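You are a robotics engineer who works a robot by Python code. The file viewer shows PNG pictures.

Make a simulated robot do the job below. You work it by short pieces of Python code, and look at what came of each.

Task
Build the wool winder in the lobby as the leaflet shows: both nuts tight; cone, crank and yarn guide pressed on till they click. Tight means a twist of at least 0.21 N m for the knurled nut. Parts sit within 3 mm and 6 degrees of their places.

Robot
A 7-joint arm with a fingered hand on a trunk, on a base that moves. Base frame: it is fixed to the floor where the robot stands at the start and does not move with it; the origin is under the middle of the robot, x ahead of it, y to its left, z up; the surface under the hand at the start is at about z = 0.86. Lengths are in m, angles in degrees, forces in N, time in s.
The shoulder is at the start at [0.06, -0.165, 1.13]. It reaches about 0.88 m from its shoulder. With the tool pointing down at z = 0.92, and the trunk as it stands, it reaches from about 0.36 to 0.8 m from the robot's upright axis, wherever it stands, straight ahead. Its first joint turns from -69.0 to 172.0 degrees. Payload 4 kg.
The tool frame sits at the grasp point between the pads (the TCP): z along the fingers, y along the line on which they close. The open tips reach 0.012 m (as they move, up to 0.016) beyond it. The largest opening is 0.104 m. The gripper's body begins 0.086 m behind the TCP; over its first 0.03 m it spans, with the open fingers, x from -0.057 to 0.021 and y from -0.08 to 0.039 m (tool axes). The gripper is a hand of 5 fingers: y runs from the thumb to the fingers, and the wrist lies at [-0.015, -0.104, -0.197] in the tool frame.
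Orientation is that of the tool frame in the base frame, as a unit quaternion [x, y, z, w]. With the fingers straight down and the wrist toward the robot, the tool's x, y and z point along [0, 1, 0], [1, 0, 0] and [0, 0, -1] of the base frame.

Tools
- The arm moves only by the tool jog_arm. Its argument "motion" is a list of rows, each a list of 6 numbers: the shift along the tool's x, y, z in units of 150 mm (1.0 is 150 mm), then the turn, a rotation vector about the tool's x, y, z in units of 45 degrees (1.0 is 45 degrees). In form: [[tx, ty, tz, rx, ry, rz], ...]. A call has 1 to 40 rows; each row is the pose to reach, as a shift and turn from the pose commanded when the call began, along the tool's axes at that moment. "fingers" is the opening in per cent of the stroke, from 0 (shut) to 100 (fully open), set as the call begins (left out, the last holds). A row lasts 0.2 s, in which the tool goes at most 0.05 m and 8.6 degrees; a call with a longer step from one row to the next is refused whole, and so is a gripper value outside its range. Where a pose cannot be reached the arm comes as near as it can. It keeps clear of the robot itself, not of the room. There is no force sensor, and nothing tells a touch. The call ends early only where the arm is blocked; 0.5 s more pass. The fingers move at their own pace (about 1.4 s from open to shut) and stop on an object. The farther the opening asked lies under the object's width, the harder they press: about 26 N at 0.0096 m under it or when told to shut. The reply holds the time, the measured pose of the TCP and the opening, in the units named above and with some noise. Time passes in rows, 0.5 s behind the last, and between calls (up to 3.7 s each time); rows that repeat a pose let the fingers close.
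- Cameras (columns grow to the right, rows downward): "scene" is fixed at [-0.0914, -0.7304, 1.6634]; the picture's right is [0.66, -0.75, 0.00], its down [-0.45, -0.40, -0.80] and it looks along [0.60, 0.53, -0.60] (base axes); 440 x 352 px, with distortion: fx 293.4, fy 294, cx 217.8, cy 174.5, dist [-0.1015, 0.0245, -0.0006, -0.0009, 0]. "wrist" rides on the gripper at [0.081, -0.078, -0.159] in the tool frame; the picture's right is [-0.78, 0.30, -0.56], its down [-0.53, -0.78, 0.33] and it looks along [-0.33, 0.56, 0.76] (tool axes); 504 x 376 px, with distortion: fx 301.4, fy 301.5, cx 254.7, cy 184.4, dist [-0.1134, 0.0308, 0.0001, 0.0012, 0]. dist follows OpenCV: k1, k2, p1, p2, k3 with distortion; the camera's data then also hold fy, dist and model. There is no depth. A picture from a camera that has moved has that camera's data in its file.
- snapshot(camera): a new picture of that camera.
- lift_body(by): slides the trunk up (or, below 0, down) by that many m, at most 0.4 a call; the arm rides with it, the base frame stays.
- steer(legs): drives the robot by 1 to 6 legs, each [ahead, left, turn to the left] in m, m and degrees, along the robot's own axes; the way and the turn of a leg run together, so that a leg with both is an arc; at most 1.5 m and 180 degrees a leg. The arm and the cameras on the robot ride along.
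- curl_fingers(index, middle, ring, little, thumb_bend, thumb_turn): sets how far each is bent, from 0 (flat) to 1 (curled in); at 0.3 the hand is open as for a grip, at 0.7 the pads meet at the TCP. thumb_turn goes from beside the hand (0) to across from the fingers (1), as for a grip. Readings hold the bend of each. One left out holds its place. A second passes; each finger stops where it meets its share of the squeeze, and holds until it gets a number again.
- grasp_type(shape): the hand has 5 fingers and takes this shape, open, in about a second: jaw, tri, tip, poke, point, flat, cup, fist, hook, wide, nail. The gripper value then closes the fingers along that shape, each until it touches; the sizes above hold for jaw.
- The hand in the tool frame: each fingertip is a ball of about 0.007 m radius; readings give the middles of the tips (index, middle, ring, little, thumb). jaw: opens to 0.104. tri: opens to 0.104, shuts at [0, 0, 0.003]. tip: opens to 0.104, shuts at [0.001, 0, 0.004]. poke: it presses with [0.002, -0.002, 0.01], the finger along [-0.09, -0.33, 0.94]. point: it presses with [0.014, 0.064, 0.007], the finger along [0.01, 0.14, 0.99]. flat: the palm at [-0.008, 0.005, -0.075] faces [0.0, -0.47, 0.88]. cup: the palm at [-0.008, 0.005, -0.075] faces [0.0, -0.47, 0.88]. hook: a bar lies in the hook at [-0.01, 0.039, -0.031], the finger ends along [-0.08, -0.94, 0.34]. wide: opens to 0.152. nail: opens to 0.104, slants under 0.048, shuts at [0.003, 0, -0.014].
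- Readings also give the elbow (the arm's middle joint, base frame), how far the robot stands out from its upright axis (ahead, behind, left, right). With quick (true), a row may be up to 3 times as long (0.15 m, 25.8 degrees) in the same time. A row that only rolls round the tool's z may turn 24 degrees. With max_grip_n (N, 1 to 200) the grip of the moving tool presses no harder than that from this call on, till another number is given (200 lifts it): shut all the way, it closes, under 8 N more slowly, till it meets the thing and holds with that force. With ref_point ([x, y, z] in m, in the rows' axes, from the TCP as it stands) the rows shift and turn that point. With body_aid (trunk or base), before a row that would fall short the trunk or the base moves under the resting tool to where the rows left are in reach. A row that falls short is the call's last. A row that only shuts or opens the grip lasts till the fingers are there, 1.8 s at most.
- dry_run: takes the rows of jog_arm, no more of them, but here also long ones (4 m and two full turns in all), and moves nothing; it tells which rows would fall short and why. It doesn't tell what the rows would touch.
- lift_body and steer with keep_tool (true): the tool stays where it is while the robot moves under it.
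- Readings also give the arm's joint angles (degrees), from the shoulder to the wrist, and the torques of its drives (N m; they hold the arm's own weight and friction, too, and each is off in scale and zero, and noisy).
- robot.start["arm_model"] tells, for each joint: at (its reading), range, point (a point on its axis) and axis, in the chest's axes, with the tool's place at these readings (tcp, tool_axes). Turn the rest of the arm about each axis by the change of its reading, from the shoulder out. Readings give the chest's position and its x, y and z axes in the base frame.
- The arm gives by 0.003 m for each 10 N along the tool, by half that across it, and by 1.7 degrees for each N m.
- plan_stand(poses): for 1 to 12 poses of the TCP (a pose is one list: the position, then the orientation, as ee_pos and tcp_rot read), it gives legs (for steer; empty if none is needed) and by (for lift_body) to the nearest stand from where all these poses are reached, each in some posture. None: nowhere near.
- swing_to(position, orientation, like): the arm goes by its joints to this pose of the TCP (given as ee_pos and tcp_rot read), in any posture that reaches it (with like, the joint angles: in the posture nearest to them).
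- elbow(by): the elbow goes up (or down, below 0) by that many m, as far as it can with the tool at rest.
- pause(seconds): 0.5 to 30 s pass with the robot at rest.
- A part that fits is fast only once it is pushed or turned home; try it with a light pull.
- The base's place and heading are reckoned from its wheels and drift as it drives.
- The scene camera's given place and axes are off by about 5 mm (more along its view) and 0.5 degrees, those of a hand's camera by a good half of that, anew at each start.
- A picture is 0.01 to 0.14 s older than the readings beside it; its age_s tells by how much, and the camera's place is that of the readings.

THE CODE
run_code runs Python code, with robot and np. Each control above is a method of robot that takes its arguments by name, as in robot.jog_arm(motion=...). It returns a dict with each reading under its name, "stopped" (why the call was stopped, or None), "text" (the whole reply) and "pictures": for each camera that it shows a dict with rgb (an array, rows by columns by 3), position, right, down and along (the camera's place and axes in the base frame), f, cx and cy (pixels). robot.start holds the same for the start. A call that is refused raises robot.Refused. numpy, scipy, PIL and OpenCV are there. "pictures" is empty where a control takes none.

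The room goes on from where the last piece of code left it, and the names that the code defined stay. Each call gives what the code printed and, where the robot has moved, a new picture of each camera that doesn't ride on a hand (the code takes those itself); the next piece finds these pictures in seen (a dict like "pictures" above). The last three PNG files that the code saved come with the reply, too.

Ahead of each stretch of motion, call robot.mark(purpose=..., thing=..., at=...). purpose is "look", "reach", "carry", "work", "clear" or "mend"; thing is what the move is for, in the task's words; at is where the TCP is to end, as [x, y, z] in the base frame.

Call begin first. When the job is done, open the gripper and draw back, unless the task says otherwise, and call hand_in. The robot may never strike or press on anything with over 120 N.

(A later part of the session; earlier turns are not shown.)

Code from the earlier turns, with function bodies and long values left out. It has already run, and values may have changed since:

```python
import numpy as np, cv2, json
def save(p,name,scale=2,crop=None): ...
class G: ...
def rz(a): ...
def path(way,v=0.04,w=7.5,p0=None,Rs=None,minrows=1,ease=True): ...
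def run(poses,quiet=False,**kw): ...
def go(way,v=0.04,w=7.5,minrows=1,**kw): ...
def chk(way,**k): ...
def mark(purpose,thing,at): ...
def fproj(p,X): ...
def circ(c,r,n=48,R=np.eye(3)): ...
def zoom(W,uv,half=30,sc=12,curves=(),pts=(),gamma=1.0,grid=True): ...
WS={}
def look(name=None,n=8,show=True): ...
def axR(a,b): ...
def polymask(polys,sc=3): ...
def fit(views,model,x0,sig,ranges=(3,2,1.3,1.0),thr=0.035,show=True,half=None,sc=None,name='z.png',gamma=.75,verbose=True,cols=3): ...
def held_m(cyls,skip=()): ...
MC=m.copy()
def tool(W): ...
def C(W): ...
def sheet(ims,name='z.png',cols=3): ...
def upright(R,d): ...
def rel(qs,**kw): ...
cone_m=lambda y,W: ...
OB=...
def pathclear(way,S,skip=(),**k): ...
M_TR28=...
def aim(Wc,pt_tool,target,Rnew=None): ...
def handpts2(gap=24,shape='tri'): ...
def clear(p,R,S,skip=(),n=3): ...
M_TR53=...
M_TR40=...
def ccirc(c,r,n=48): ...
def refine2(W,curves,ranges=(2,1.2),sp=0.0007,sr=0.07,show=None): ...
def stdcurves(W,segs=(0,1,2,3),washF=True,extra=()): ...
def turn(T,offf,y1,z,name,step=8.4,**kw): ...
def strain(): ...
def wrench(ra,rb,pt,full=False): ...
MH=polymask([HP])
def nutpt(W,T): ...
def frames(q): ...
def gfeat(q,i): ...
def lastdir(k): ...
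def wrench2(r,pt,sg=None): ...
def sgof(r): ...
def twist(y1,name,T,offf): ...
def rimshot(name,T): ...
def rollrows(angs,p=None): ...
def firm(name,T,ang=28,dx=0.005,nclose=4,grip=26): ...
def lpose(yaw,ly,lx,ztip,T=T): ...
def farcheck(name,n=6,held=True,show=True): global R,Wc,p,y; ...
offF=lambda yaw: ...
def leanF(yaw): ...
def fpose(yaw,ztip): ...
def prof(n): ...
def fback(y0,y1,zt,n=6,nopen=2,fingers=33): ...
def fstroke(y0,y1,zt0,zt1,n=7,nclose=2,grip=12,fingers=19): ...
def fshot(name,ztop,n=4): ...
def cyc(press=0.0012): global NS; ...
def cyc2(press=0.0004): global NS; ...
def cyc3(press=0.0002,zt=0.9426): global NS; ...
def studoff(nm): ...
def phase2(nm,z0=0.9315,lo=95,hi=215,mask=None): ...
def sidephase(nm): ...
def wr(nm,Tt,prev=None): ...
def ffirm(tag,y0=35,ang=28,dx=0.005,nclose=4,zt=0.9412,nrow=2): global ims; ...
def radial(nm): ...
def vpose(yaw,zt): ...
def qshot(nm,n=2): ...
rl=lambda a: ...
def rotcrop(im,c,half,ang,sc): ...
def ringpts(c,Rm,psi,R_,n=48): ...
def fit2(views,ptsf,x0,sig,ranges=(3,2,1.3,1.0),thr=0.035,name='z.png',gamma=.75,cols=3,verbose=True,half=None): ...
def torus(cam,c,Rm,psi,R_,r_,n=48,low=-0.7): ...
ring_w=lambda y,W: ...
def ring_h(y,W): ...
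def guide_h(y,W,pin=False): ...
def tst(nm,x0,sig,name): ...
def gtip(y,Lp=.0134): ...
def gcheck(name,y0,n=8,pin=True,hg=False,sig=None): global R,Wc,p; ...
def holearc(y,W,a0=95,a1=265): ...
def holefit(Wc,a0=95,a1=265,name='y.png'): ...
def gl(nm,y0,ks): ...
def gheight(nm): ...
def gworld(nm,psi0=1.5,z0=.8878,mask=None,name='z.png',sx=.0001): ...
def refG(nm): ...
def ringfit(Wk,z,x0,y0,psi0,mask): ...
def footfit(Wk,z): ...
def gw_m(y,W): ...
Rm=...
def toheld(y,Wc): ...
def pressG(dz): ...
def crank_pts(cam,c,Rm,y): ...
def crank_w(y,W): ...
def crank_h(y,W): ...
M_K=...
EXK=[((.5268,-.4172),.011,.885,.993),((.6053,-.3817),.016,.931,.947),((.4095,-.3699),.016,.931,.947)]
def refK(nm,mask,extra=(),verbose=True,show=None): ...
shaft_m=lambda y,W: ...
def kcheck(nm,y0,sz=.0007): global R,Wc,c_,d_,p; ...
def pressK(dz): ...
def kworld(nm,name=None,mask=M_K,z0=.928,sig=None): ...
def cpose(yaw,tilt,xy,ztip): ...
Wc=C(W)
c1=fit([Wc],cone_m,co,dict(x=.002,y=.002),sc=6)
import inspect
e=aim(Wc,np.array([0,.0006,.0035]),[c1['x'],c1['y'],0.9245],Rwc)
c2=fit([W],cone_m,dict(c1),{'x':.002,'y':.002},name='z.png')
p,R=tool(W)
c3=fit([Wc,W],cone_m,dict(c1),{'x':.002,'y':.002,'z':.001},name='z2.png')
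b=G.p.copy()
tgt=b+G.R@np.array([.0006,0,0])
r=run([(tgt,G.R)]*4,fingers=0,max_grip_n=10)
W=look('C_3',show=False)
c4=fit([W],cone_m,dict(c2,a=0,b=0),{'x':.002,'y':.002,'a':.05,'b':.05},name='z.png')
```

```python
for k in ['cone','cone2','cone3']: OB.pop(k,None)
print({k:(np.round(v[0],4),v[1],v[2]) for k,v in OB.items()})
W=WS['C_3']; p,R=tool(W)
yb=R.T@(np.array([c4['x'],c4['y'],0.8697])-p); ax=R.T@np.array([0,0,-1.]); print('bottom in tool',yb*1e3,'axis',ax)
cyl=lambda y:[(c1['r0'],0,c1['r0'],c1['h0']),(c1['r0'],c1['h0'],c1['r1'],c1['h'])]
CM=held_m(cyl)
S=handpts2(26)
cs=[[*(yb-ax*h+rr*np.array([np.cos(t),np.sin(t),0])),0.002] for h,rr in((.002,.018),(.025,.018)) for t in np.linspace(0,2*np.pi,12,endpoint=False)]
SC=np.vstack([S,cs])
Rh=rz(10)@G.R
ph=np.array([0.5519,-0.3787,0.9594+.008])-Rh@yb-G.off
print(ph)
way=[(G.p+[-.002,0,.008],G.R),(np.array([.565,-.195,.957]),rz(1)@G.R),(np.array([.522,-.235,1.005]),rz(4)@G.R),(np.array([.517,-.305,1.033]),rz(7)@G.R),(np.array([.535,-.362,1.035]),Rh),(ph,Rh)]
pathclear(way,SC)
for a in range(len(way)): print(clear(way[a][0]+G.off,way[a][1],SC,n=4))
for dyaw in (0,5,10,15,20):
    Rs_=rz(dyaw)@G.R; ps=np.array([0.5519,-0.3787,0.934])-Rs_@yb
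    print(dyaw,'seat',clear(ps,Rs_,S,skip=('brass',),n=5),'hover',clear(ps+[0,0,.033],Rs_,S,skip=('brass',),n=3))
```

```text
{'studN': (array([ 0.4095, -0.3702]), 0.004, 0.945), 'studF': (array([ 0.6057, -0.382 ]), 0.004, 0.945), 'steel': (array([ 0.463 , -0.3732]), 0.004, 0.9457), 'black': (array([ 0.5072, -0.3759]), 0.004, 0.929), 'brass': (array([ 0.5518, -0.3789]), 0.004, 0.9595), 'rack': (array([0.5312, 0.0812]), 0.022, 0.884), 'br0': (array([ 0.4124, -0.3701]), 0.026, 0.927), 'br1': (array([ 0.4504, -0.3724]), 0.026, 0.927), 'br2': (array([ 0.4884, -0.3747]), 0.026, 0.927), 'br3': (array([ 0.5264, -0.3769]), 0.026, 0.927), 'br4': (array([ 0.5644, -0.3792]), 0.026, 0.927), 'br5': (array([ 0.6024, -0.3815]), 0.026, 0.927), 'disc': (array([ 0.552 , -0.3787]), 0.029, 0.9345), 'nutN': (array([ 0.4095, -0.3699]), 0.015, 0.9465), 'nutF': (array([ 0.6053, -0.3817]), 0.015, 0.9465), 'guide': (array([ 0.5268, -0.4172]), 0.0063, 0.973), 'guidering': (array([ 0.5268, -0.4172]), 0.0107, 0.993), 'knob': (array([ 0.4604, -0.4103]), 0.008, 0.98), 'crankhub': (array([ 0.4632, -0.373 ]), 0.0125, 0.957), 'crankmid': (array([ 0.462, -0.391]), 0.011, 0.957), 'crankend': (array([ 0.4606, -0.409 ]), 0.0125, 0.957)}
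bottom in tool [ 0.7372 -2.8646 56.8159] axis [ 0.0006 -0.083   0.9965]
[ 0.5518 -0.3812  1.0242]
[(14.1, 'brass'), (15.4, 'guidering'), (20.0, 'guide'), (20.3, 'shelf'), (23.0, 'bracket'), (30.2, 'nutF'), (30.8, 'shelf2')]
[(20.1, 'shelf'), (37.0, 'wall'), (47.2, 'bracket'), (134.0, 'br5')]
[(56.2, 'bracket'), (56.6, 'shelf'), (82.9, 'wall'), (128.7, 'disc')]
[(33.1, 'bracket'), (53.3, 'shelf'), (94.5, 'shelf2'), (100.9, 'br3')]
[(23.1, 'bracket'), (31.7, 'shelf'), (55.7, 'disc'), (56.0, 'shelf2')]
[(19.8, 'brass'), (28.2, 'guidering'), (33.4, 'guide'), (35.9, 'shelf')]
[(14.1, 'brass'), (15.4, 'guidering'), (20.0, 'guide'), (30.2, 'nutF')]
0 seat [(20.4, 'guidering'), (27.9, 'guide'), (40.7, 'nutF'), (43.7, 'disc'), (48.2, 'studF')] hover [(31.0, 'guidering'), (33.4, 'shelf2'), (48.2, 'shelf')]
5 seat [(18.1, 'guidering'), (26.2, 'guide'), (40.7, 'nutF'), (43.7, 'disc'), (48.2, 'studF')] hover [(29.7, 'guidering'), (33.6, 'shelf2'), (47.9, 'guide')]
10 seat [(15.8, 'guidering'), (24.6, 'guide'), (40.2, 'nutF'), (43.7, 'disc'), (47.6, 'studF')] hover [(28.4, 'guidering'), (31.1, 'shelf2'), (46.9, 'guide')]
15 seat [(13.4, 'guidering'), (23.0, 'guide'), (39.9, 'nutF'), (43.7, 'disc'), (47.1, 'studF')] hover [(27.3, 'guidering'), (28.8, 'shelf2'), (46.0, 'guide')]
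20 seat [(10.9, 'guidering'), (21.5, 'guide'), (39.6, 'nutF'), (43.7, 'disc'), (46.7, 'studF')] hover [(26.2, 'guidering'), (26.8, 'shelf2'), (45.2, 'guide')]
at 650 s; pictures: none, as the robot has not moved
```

```python
Rh=rz(6)@G.R
ph=np.array([0.5519,-0.3787,0.9594+.009])-Rh@yb-np.array([-.001,0,.0013])
way=[(G.p+[-.003,0,.008],G.R),(np.array([.565,-.195,.957]),rz(1)@G.R),(np.array([.522,-.235,1.003]),rz(3)@G.R),(np.array([.518,-.305,1.031]),rz(5)@G.R),(np.array([.536,-.362,1.033]),Rh),(ph,Rh)]
pathclear(way,SC); chk(way,v=0.02)
mark('carry','cone',[0.5519,-0.3817,0.991])
ps=path(way,v=0.02)
b=G.p.copy()
ps=[(b+[0,0,.003],G.R)]+ps
run(ps)
W=look('C_4',show=False); save(W,'w.png',2); print(G.last['fingertips'])
```

```text
[(13.1, 'brass'), (15.7, 'guidering'), (20.3, 'guide'), (21.4, 'shelf'), (22.4, 'bracket'), (30.6, 'nutF'), (31.0, 'disc')]
16 every row is in reach

t 653.4 stop None pos [ 0.5491 -0.3793  1.027 ] err mm [-1.6  0.3  3.1] rot [-0.1 -0.1  0.1] gap 0.0259 q [92.1, 82.4, -98.2, 105.7, 67.4, -45.8, 31.8]
tool [ 0.5485 -0.3779  1.025 ] off mm [-2.12  1.77  1.04] rot [-0.27 -0.06  0.03]
[[0.0089, 0.0202, 0.0036], [-0.0088, 0.0212, 0.0036], [-0.0252, -0.0051, -0.0645], [-0.0374, -0.0057, -0.0711], [0.0004, -0.0212, 0.0031]]
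at 653 s; pictures: scene, w.png
```

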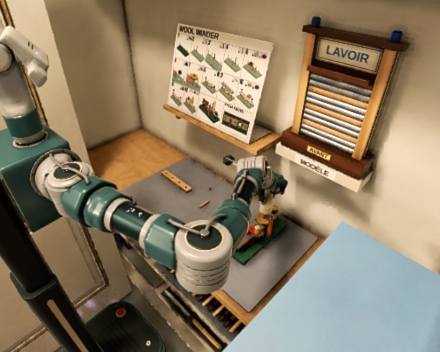

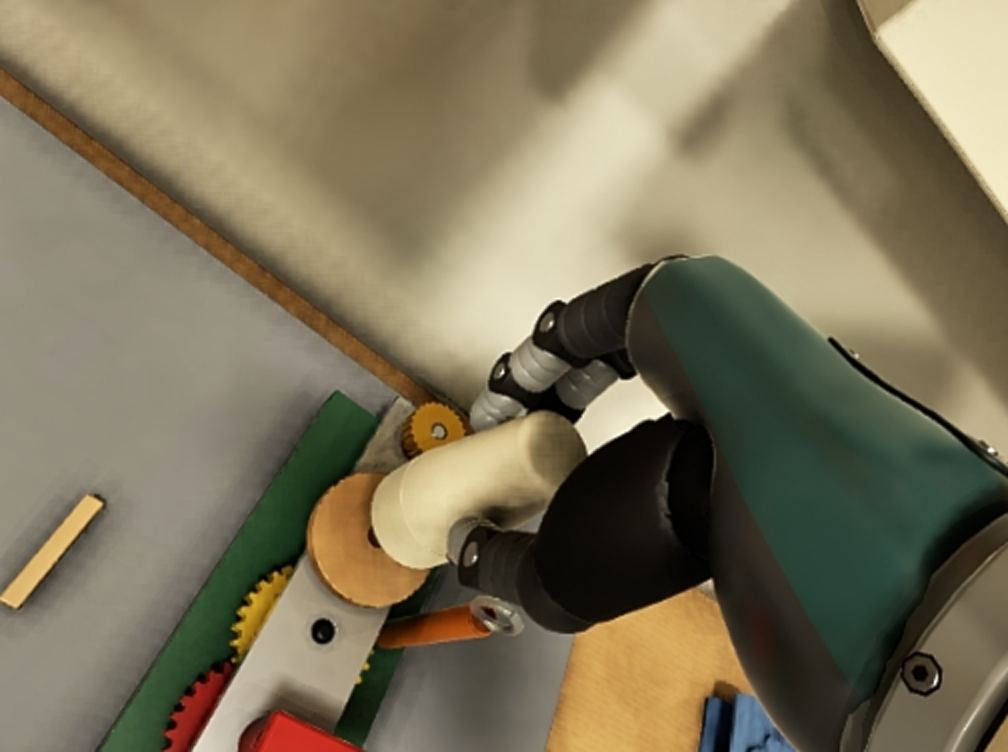

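```python
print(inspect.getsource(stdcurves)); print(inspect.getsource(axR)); print(EXK)
W=WS['C_4']
MC=polymask([(228,205),(250,180),(275,150),(320,125),(360,125),(504,215),(504,376),(395,376),(380,310),(352,295),(290,318),(250,305),(226,290),(222,262),(240,255),(262,262),(275,240),(296,226),(290,205),(262,200),(240,218)]) if True else None
W['mask']=MC
y0=dict(x=yb[0],y=yb[1],z=yb[2],a=0,b=0)
Rm=np.diag([1,-1,-1.])
for a_,b_ in ((.083,0),(-.083,0),(0,.083),(0,-.083)): print(a_,b_,-(Rm@axR(a_,b_))[:,2])
```

```text
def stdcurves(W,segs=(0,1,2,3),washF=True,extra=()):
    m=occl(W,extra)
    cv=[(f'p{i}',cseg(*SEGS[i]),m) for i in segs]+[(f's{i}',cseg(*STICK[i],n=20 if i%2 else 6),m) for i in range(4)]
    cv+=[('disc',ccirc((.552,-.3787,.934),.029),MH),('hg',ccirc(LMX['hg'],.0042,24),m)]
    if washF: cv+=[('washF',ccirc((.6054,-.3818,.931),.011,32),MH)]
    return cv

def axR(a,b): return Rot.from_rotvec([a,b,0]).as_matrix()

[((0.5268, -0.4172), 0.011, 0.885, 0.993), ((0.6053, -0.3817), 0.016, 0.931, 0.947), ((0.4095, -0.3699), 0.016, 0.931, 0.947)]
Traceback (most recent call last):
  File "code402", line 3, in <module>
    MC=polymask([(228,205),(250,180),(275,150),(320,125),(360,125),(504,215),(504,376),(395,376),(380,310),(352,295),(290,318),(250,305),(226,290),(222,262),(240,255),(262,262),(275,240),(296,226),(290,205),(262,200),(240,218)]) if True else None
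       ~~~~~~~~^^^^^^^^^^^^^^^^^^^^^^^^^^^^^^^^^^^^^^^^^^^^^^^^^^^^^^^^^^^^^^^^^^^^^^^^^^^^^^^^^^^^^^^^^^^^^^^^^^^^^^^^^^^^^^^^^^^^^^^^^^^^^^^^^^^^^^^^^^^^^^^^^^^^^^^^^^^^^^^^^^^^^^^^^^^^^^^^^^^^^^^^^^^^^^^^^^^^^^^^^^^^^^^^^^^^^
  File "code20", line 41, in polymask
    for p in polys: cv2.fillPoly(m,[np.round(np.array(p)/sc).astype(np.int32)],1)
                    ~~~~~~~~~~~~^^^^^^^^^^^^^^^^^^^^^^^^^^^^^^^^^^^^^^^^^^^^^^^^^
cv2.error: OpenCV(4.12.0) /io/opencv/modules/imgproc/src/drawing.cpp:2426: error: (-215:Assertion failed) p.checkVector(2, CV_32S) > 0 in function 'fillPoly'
at 653 s; pictures: none, as the robot has not moved
```

```python
Rm=np.diag([1,-1,-1.])
for a_,b_ in ((.083,0),(-.083,0),(0,.083),(0,-.083)): print(a_,b_,-(Rm@axR(a_,b_))[:,2])
```

```text
0.083 0 [-0.     -0.0829  0.9966]
-0.083 0 [-0.      0.0829  0.9966]
0 0.083 [-0.0829 -0.      0.9966]
0 -0.083 [ 0.0829 -0.      0.9966]
at 653 s; pictures: none, as the robot has not moved
```

```python
print(MC)
M_CN=polymask([[(466,420),(480,380),(540,300),(660,250),(730,250),(1008,430),(1008,752),(790,752),(760,640),(705,590),(580,636),(500,610),(452,585),(444,530),(465,512),(530,525),(548,480),(585,452),(592,440),(575,415),(545,405),(500,422),(474,432)]],sc=2)
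W=WS['C_4']; W['mask']=M_CN
y0=dict(x=yb[0],y=yb[1],z=yb[2],a=.083,b=0)
hc=fit([W],CM,y0,dict(x=.002,y=.002,z=.001,a=.04,b=.04),name='z.png')
def conepose(Wk,h):
    c,Rm_,_,_=CM(h,Wk)[0]; return c,Rm_[:,2]
def conemask(W,h):
    c,Rm_,_,_=CM(h,W)[0]; m=M_CN.copy()
    P=np.vstack([c+(Rm_@np.c_[r_*np.cos(t),r_*np.sin(t),np.full(32,z_)].T).T for r_,z_ in((.021,-.0005),(.021,.025),(.0145,.085)) for t in [np.linspace(0,2*np.pi,32)]])
    cv2.fillConvexPoly(m,cv2.convexHull(np.round(fproj(W,P)).astype(np.int32)),1); return m
def refC(nm,h,show=None):
    W=WS[nm]; mk=conemask(W,h)
    cv=[(n_,c_,np.maximum(m_,mk)) for n_,c_,m_ in stdcurves(W,washF=False,extra=EXK+[((.463,-.373),.013,.927,.958),((.4604,-.41),.013,.927,.98)]) if n_!='hg']
    cv=[(n_,c_,mk if n_=='disc' else m_) for n_,c_,m_ in cv]
    cv+=[('nutF',ccirc((.6053,-.3817,.9458),.0043,24),mk)]
    Wk=refine2(W,cv,ranges=(3,2,1.2),show=show); Wk['mask']=M_CN; return Wk
Wk=refC('C_4',hc,show='z2.png')
c,a=conepose(Wk,hc); print('bottom',c,'axis',a,'d mm',(c-[.5519,-.3787,.9594])*1e3)
```

```text
[ 0.0013  0.0002  0.001   0.0012  0.0002 -0.0021]
x=1.32(0.17) y=-3.24(0.19) z=56.28(0.70) a=69.20(5.24) b=1.90(3.50) n [102] rms 0.31
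refine d [ 1.01 -0.57  1.19 -0.06  0.01  0.05] sd [0.32 0.32 0.24] {'p0': (14, 0.19, 0.37), 'p1': (9, 0.16, 0.05), 'p2': (6, -0.22, 0.12), 's0': (5, -0.07, 0.18), 's1': (19, -0.06, 0.18), 's3': (17, -0.15, 0.1), 'disc': (14, -0.53, 0.5), 'nutF': (11, 0.29, 0.34)}
bottom [ 0.5514 -0.3773  0.9699] axis [-0.0217  0.0043  0.9998] d mm [-0.4599  1.3963 10.4774]
at 653 s; pictures: z.png, z2.png
```

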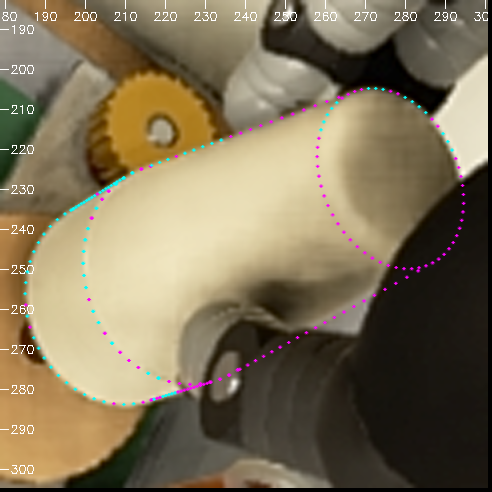

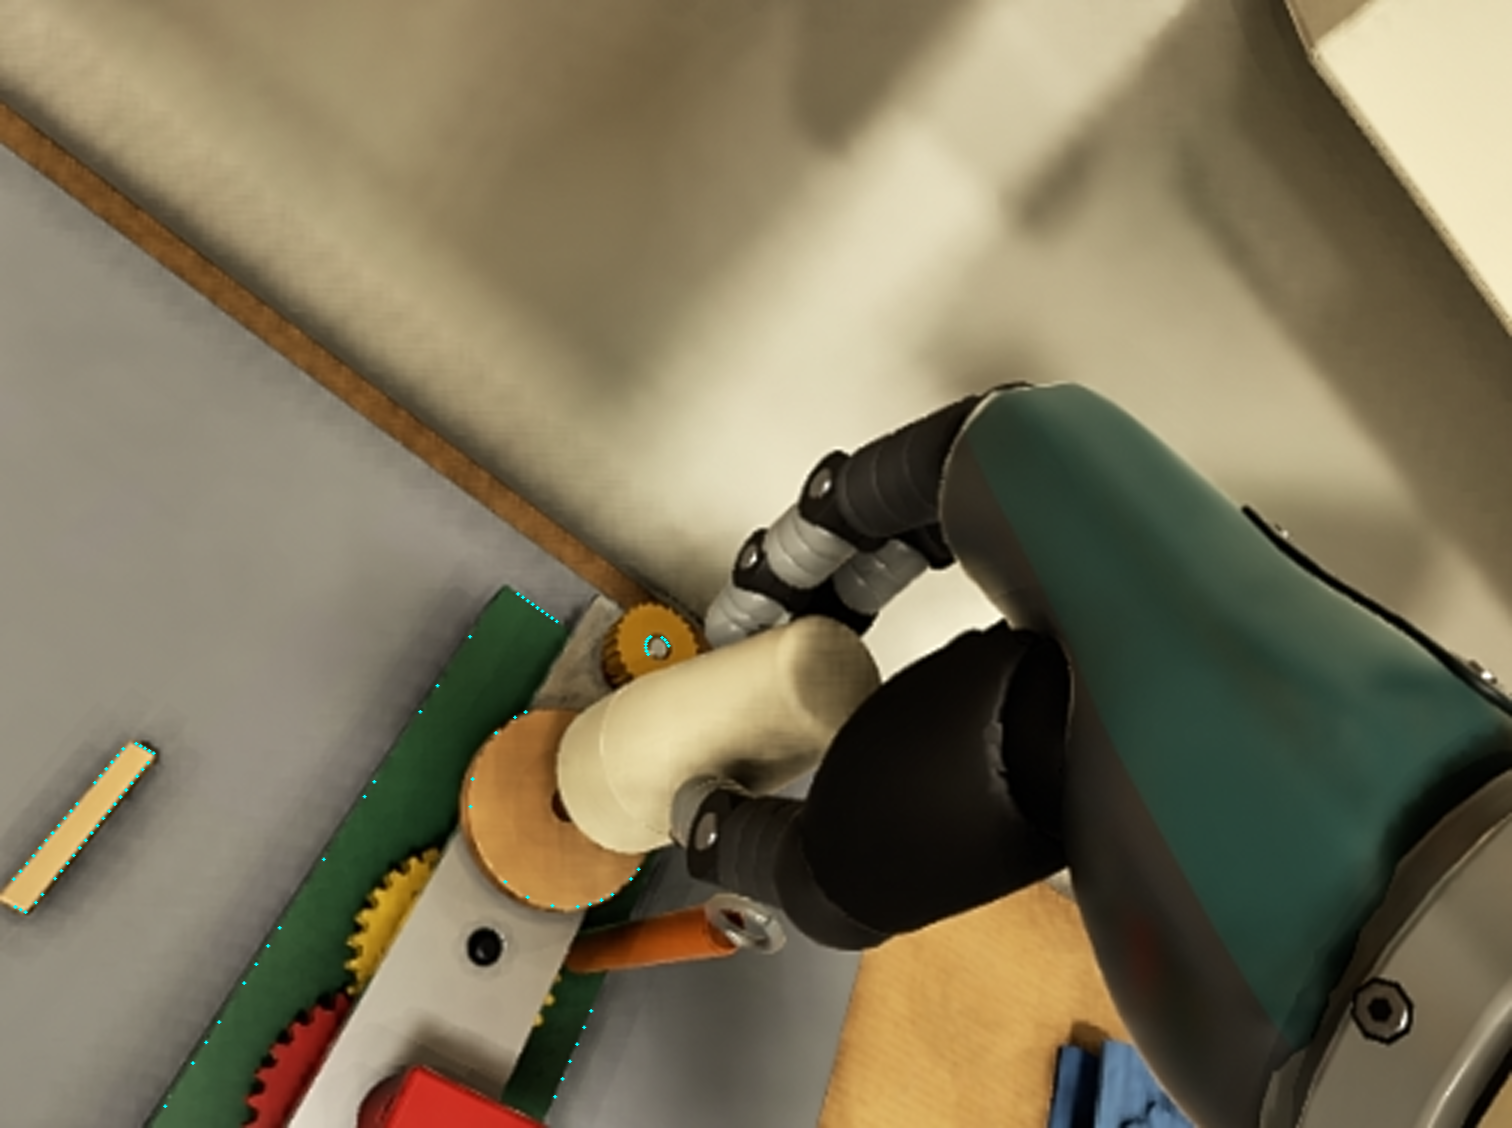

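```python
Wd=dict(Wk); Wd['mask']=conemask(Wk,hc)
dm=lambda y,W:[((y['x'],y['y'],y['z']),np.eye(3),[(y['r'],0,y['r'],y['h'])],())]
dd=fit([Wd],dm,dict(x=.552,y=-.3787,z=.9275,r=.029,h=.0065),dict(x=.002,y=.002,r=.0003),name=None)
im1=G.ims[0]
im2=zoom(Wk,fproj(Wk,np.array([[.552,-.3787,.934]]))[0],18,15,curves=[circ([.5519,-.3787,.934],.004,32),(circ([.5519,-.3787,.9594],.004,32),(255,0,0))])
sheet([im1,im2],'z.png',2)
```

```text
x=550.82(0.12) y=-378.45(0.10) r=28.78(0.08) n [88] rms 0.32
at 653 s; pictures: z.png
```

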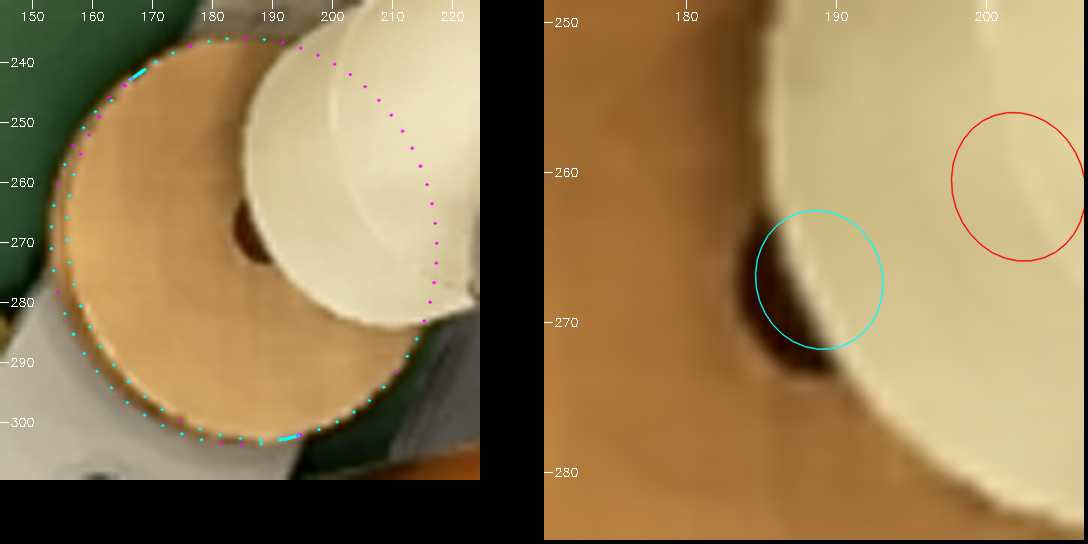

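```python
ks=list(WS.keys())[-45:]
ims=[]
for k in ks:
    W=WS[k]
    try:
        q=C(W); uv=fproj(q,np.array([[.5519,-.3787,.9594],[.552,-.3787,.934]]))
    except Exception as ex: continue
    if (uv>20).all() and (uv[:,0]<484).all() and (uv[:,1]<356).all() and MH[int(uv[0,1]),int(uv[0,0])]==0:
        im=zoom(q,uv.mean(0),50,3,grid=False); cv2.putText(im,k,(5,15),0,.5,(0,255,255),1); ims.append(im)
print(len(ims)); sheet(ims[-20:],'z.png',5)
```

```text
9
at 653 s; pictures: z.png
```

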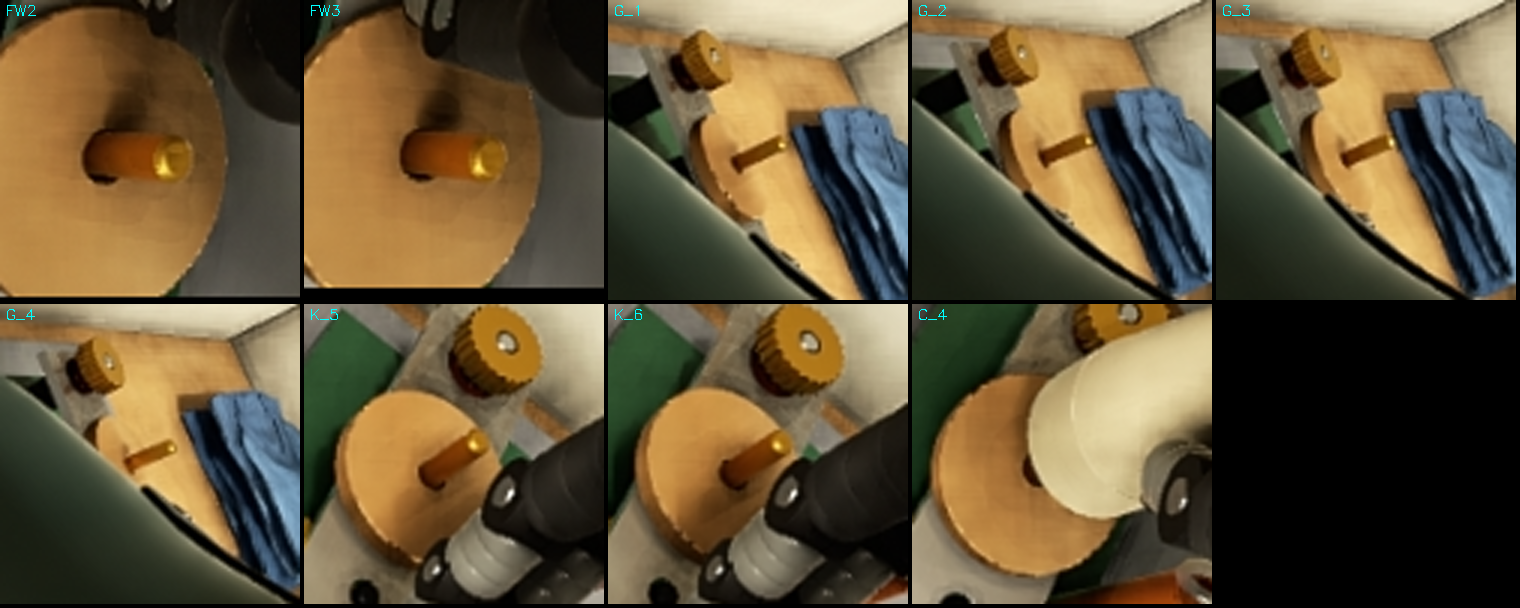

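```python
allim=[]
for k,mk in (('K_5',M_K),('K_6',M_K),('FW2',MH),('FW3',MH)):
    q=C(WS[k]); q['mask']=mk
    d_=fit([q],dm,dict(x=.5515,y=-.3787,z=.9275,r=.0288,h=.0065),dict(x=.002,y=.002),name=None,verbose=False); allim+=G.ims
    q['mask']=np.zeros_like(MH)
    sm=lambda y,W:[((y['x'],y['y'],.935),np.eye(3),[(.004,0,.004,.0234),(.004,.0234,.003,.0244)],(0,))]
    s_=fit([q],sm,dict(x=d_['x']+.0005,y=d_['y']),dict(x=.001,y=.001),name=None,verbose=False,ranges=(2,1.3,1)); allim+=G.ims
    print(k,'disc',np.round([d_['x'],d_['y']],4),'brass',np.round([s_['x'],s_['y']],4),'brass-disc',np.round([(s_['x']-d_['x'])*1e3,(s_['y']-d_['y'])*1e3],2))
sheet([cv2.resize(i,(380,380)) for i in allim],'z.png',4)
```

```text
K_5 disc [ 0.5505 -0.3787] brass [ 0.5514 -0.3789] brass-disc [ 0.96 -0.21]
K_6 disc [ 0.55   -0.3784] brass [ 0.5504 -0.3783] brass-disc [0.36 0.14]
FW2 disc [ 0.5511 -0.3787] brass [ 0.5511 -0.3776] brass-disc [0.05 1.15]
FW3 disc [ 0.5506 -0.3785] brass [ 0.5512 -0.3789] brass-disc [ 0.56 -0.42]
at 653 s; pictures: z.png
```

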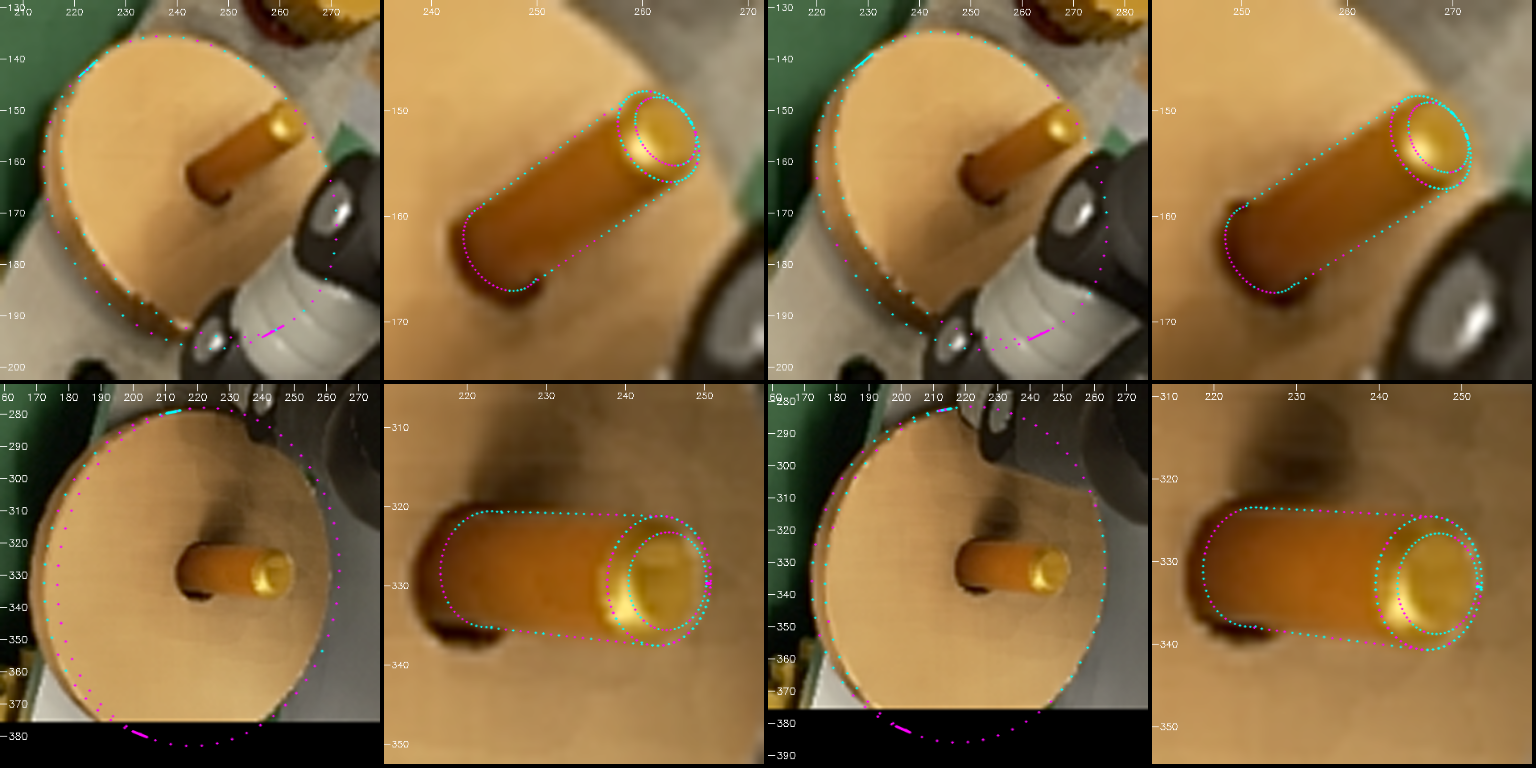

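```python
BR=np.array([.5515,-.37865])
p,R=tool(Wk); pt=np.array([hc['x'],hc['y'],hc['z']]); d=-(np.diag([1,-1,-1.])@axR(hc['a']+.003,hc['b']))[:,2]
Rn=upright(R,d)
e=aim(Wk,pt,[BR[0],BR[1],.9620],Rn); print((e[0]-G.p)*1e3)
go([e],v=.004,minrows=2)
W=look('C_5',show=False); W['mask']=M_CN
hc5=fit([W],CM,dict(hc),dict(x=.001,y=.001,z=.0005,a=.02,b=.02),name=None); ims=G.ims[:]
def meascone(nm,h):
    Wk=refC(nm,h); c,a=conepose(Wk,h)
    Wd=dict(Wk); Wd['mask']=conemask(Wk,h)
    dd=fit([Wd],dm,dict(x=.551,y=-.3785,z=.9275,r=.0288,h=.0065),dict(x=.002,y=.002),name=None)
    br=np.array([dd['x']+.0007,dd['y']-.0002])
    print('bottom',c,'axis',a,'rel brass mm',(c[:2]-br)*1e3,'over disc',(c[2]-.934)*1e3)
    return Wk,br
Wk,br=meascone('C_5',hc5); sheet(ims+G.ims,'z.png',2)
wrench2(G.last,pt)
```

```text
[ 1.1133 -1.5921 -7.8584]
t 654.6 stop None pos [ 0.5508 -0.3809  1.0173] err mm [-1.   0.3  1.2] rot [ 0.2 -0.1 -0. ] gap 0.0259 q [91.3, 81.6, -98.4, 104.1, 68.8, -45.4, 30.7]
tool [ 0.551  -0.3805  1.0169] off mm [-0.78  0.74  0.79] rot [0.03 0.09 0.03]
x=1.32(0.13) y=-3.24(0.15) z=56.17(0.44) a=67.78(3.98) b=2.81(2.95) n [107] rms 0.29
refine d [ 0.18 -0.28  0.85 -0.03  0.06  0.03] sd [0.31 0.3  0.22] {'p0': (14, 0.1, 0.28), 'p1': (9, 0.19, 0.09), 'p2': (8, -0.17, 0.1), 's0': (6, -0.06, 0.08), 's1': (20, -0.02, 0.19), 's3': (19, -0.16, 0.1), 'disc': (21, -0.42, 0.43), 'nutF': (19, 0.45, 0.26)}
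x=551.03(0.08) y=-378.50(0.09) n [80] rms 0.38
bottom [ 0.5516 -0.379   0.9614] axis [-0.001  -0.0049  1.    ] rel brass mm [-0.1041 -0.3411] over disc 27.40941478747572
F [-0.1 -0.3 -0.4] Mz -0.033 sd [0.72 0.35 0.84 0.07] res [ 0.2   0.01 -0.05 -0.27  0.08  0.01 -0.01]
at 655 s; pictures: scene, z.png
```

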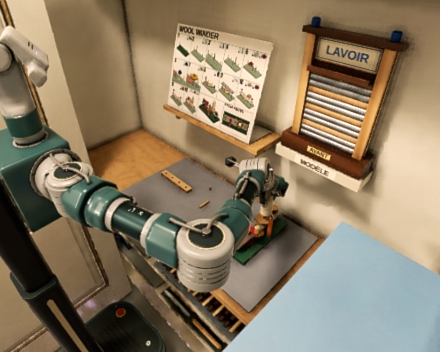

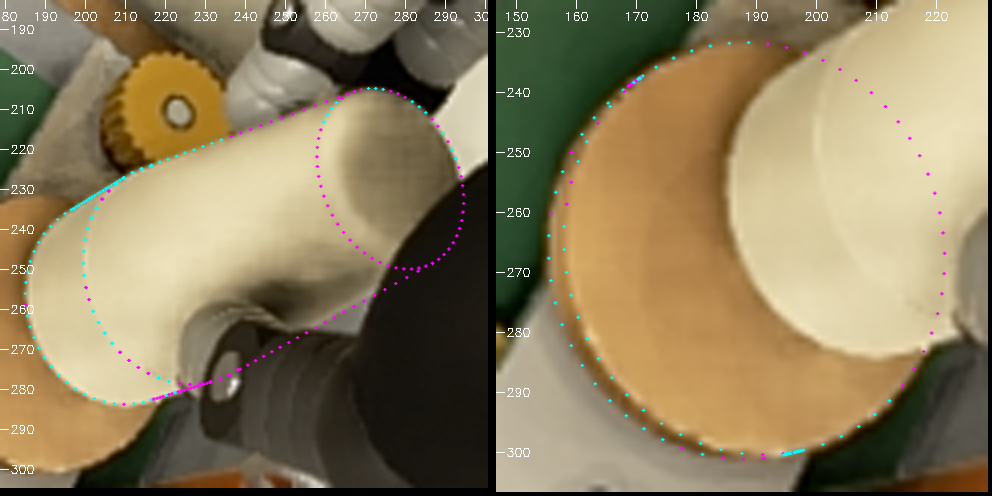

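```python
rel([(0,.2,-2),(0,.3,-4.5),(0,.3,-7)])
W=look('C_6',show=False); W['mask']=M_CN
hc6=fit([W],CM,dict(hc5),dict(x=.001,y=.001,z=.0005,a=.02,b=.02),name=None); ims=G.ims[:]
Wk,br=meascone('C_6',hc6); sheet(ims+G.ims,'z.png',2)
wrench2(G.last,pt)
```

```text
t 655.6 stop None pos [ 0.5519 -0.3809  1.0164] err mm [0.1 0.  7.3] rot [-0.3 -0.5  0. ] gap 0.0266 q [90.8, 81.3, -98.4, 104.0, 68.0, -44.9, 31.2]
tool [ 0.5525 -0.3799  1.0151] off mm [0.75 1.07 6.06] rot [-0.28 -0.39  0.01]
x=1.43(0.13) y=-3.45(0.16) z=55.90(0.43) a=82.70(4.59) b=-8.53(3.03) n [102] rms 0.35
refine d [-0.93 -0.03  0.97  0.    0.1   0.02] sd [0.31 0.3  0.24] {'p0': (12, 0.21, 0.45), 'p1': (6, 0.19, 0.07), 'p2': (6, -0.18, 0.13), 's0': (6, -0.06, 0.16), 's1': (20, 0.02, 0.21), 's3': (16, -0.23, 0.11), 'disc': (18, -0.37, 0.4), 'nutF': (15, 0.49, 0.36)}
x=551.08(0.08) y=-378.09(0.09) n [89] rms 0.39
bottom [ 0.5522 -0.3782  0.96  ] axis [ 0.0066 -0.0112  0.9999] rel brass mm [0.3679 0.0405] over disc 25.954757952821318
F [-0.1 -0.5  7.6] Mz -0.062 sd [0.73 0.35 0.84 0.07] res [ 0.05  0.3  -0.04 -0.21  0.07  0.03 -0.01]
at 656 s; pictures: scene, z.png
```

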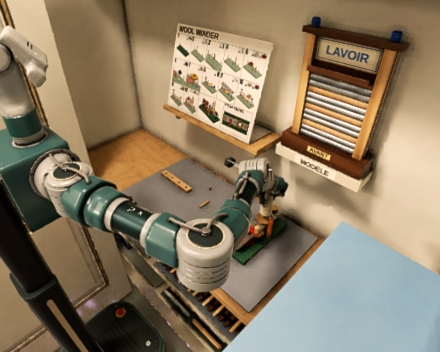

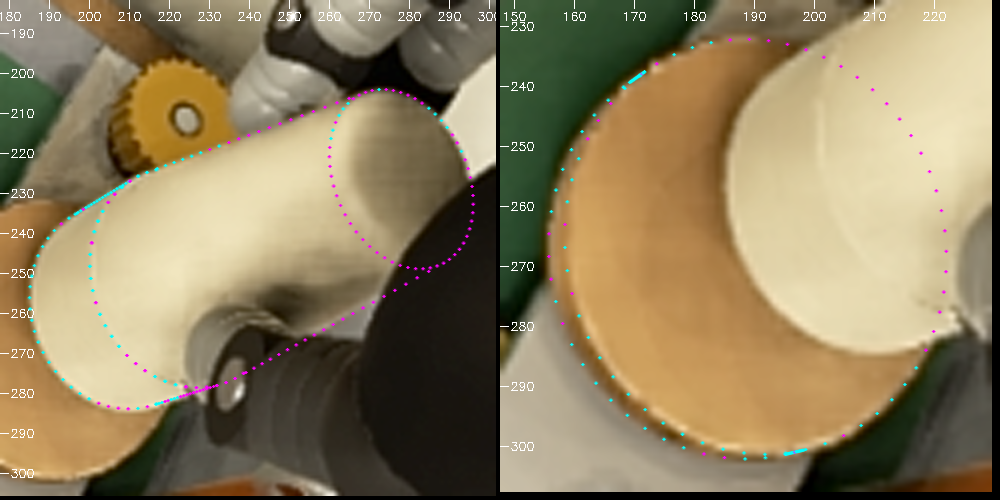

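```python
ks=list(WS.keys()); print(ks[-40:])
ims=[]
for k in ks[ks.index('K_4'):]:
    q=C(WS[k]); uv=fproj(q,np.array([[.5519,-.3787,.9594],[.552,-.3787,.934]]))
    if (uv>5).all() and (uv[:,0]<499).all() and (uv[:,1]<371).all():
        im=zoom(q,uv.mean(0),40,4,grid=False); cv2.putText(im,k,(5,15),0,.5,(0,255,255),1); ims.append(im)
print(len(ims)); sheet(ims[-20:],'z.png',5)
for k in ks[ks.index('K_4'):ks.index('C_1')]:
    r=WS[k]['r']; print(k,r['t'],np.round(WS[k]['cmd'][0],4),np.round((np.array(r['ee_pos'])-WS[k]['cmd'][0])*1e3,1))
```

```text
['G_6', 'G_7', 'G_8', 'G_9', 'G_10', 'G_11', 'G_12', 'G_13', 'G_14', 'G_15', 'G_16', 'G_17', 'G_18', 'G_190', 'G_191', 'G_192', 'G_20', 'G_21', 'G_22', 'G_23', 'G_24', 'K_1', 'K_2', 'K_3', 'K_4', 'K_5', 'K_6', 'K_7', 'K_8', 'K_9', 'K_10', 'K_11', 'K_12', 'K_13', 'C_1', 'C_2', 'C_3', 'C_4', 'C_5', 'C_6']
12
K_4 634.3 [ 0.5911 -0.0903  0.9147] [0.4 0.9 0.4]
K_5 637.1 [ 0.4639 -0.3794  0.9802] [-0.3 -0.8  1.4]
K_6 637.8 [ 0.4646 -0.3767  0.9762] [-0.6 -1.4  0.9]
K_7 638.9 [ 0.4653 -0.3772  0.9702] [-0.7 -0.7  1.6]
K_8 640.1 [ 0.4647 -0.3772  0.9582] [-1.2 -0.5  1. ]
K_9 641.1 [ 0.4637 -0.3772  0.9479] [-0.5  0.5  7.8]
K_10 642.1 [ 0.4647 -0.3772  0.9572] [-1.2  0.4  1. ]
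K_11 642.4 [ 0.465  -0.3772  0.958 ] [-1.5  0.4  0.3]
K_12 642.8 [ 0.4663 -0.3772  0.9585] [-2.6 -0.7 -0.2]
K_13 644.3 [ 0.4673 -0.3472  0.9725] [-0.6 -0.3  1.4]
at 656 s; pictures: z.png
```

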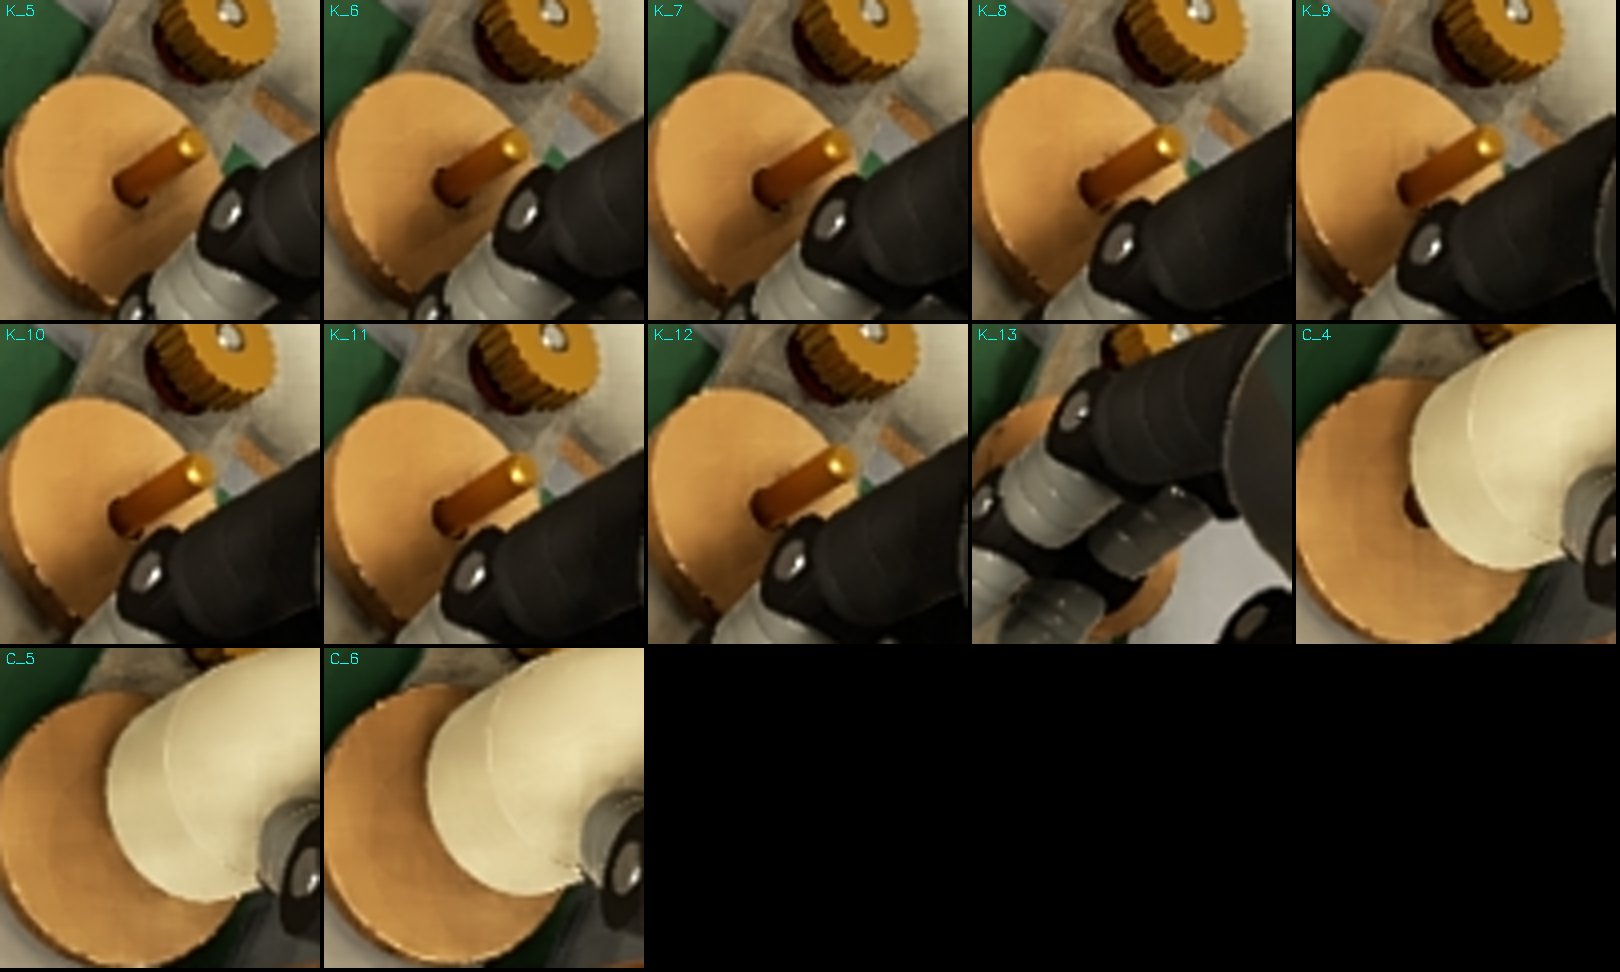

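```python
def handmask(W,thr=70):
    g=W['rgb'].astype(float); sat=g.max(2)-g.min(2)
    m=((sat<28)&(g.max(2)<75)).astype(np.uint8); m=cv2.morphologyEx(m,cv2.MORPH_OPEN,np.ones((5,5),np.uint8))
    return cv2.dilate(m,np.ones((5,5),np.uint8))
def shiftW(W,d):
    q=dict(W); q['position']=W['position']+np.array(d); return q
RV={}; allim=[]
for k in ['K_5','K_6','K_7','K_8','K_9','K_10','K_11','K_12','FW2','FW3','G_1','G_2','G_3']:
    q=C(WS[k]); q['mask']=np.maximum(handmask(q),(M_K if k[0]=='K' else MH)) if k[0]!='G' else handmask(q)
    d_=fit([q],dm,dict(x=.5508,y=-.3785,z=.9275,r=.0288,h=.0065),dict(x=.002,y=.002,z=.0006),name=None,verbose=False,ranges=(3,2,1.3,1,1)); allim+=G.ims
    q=shiftW(q,[.551-d_['x'],-.3785-d_['y'],.9275-d_['z']]); q['mask']=handmask(q); RV[k]=q
    print(k,np.round([d_['x'],d_['y'],d_['z']],4))
sheet([cv2.resize(i,(320,320)) for i in allim],'z.png',5)
sm2=lambda y,W:[((y['x'],y['y'],y['z']),axR(y['a'],y['b']),[(y['r'],-.023,y['r'],-y['c']),(y['r'],-y['c'],y['r']-y['c'],0)],(0,))]
for grp in (['K_5','K_6','K_7','K_8'],['K_9','K_10','K_11','K_12'],['FW2','FW3'],['G_1','G_2','G_3'],list(RV)):
    s_=fit([RV[k] for k in grp],sm2,dict(x=.5517,y=-.3787,z=.9594,a=0,b=0,r=.004,c=.001),dict(x=.001,y=.001,z=.0005,a=.015,b=.015,r=.0002,c=.0004),name=None,ranges=(2,1.3,1,1))
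sheet([cv2.resize(i,(320,320)) for i in G.ims],'z2.png',5)
```

```text
K_5 [ 0.5502 -0.3786  0.9278]
K_6 [ 0.5499 -0.3784  0.9277]
K_7 [ 0.5495 -0.3778  0.9276]
K_8 [ 0.5506 -0.3789  0.9277]
K_9 [ 0.5497 -0.3774  0.9276]
K_10 [ 0.5503 -0.3798  0.9278]
K_11 [ 0.5504 -0.3798  0.9277]
K_12 [ 0.5508 -0.378   0.9277]
FW2 [ 0.5514 -0.3786  0.9276]
FW3 [ 0.5507 -0.3784  0.9277]
G_1 [ 0.5502 -0.3778  0.9273]
G_2 [ 0.552  -0.38    0.9278]
G_3 [ 0.5526 -0.3806  0.9278]
x=551.54(0.33) y=-378.34(0.17) z=958.77(0.35) a=12.92(5.39) b=30.55(7.53) r=3.80(0.03) c=0.06(0.05) n [206, 217, 158, 210] rms 0.37
x=550.89(0.44) y=-378.16(0.24) z=959.27(0.42) a=12.63(5.52) b=9.59(8.00) r=3.75(0.03) c=0.09(0.05) n [199, 180, 207, 183] rms 0.4
x=551.33(0.04) y=-379.00(0.31) z=959.43(0.47) a=6.67(9.59) b=-11.23(3.25) r=3.88(0.04) c=0.76(0.06) n [55, 163] rms 0.39
x=551.68(0.10) y=-377.80(0.79) z=959.15(0.27) a=5.77(12.94) b=20.06(6.77) r=3.64(0.06) c=0.28(0.10) n [183, 157, 146] rms 0.43
x=551.57(0.03) y=-378.46(0.03) z=958.68(0.05) a=15.67(3.06) b=18.80(2.91) r=3.77(0.02) c=0.04(0.03) n [205, 229, 164, 175, 173, 153, 218, 202, 88, 153, 206, 149, 181] rms 0.43
at 656 s; pictures: z.png, z2.png
```

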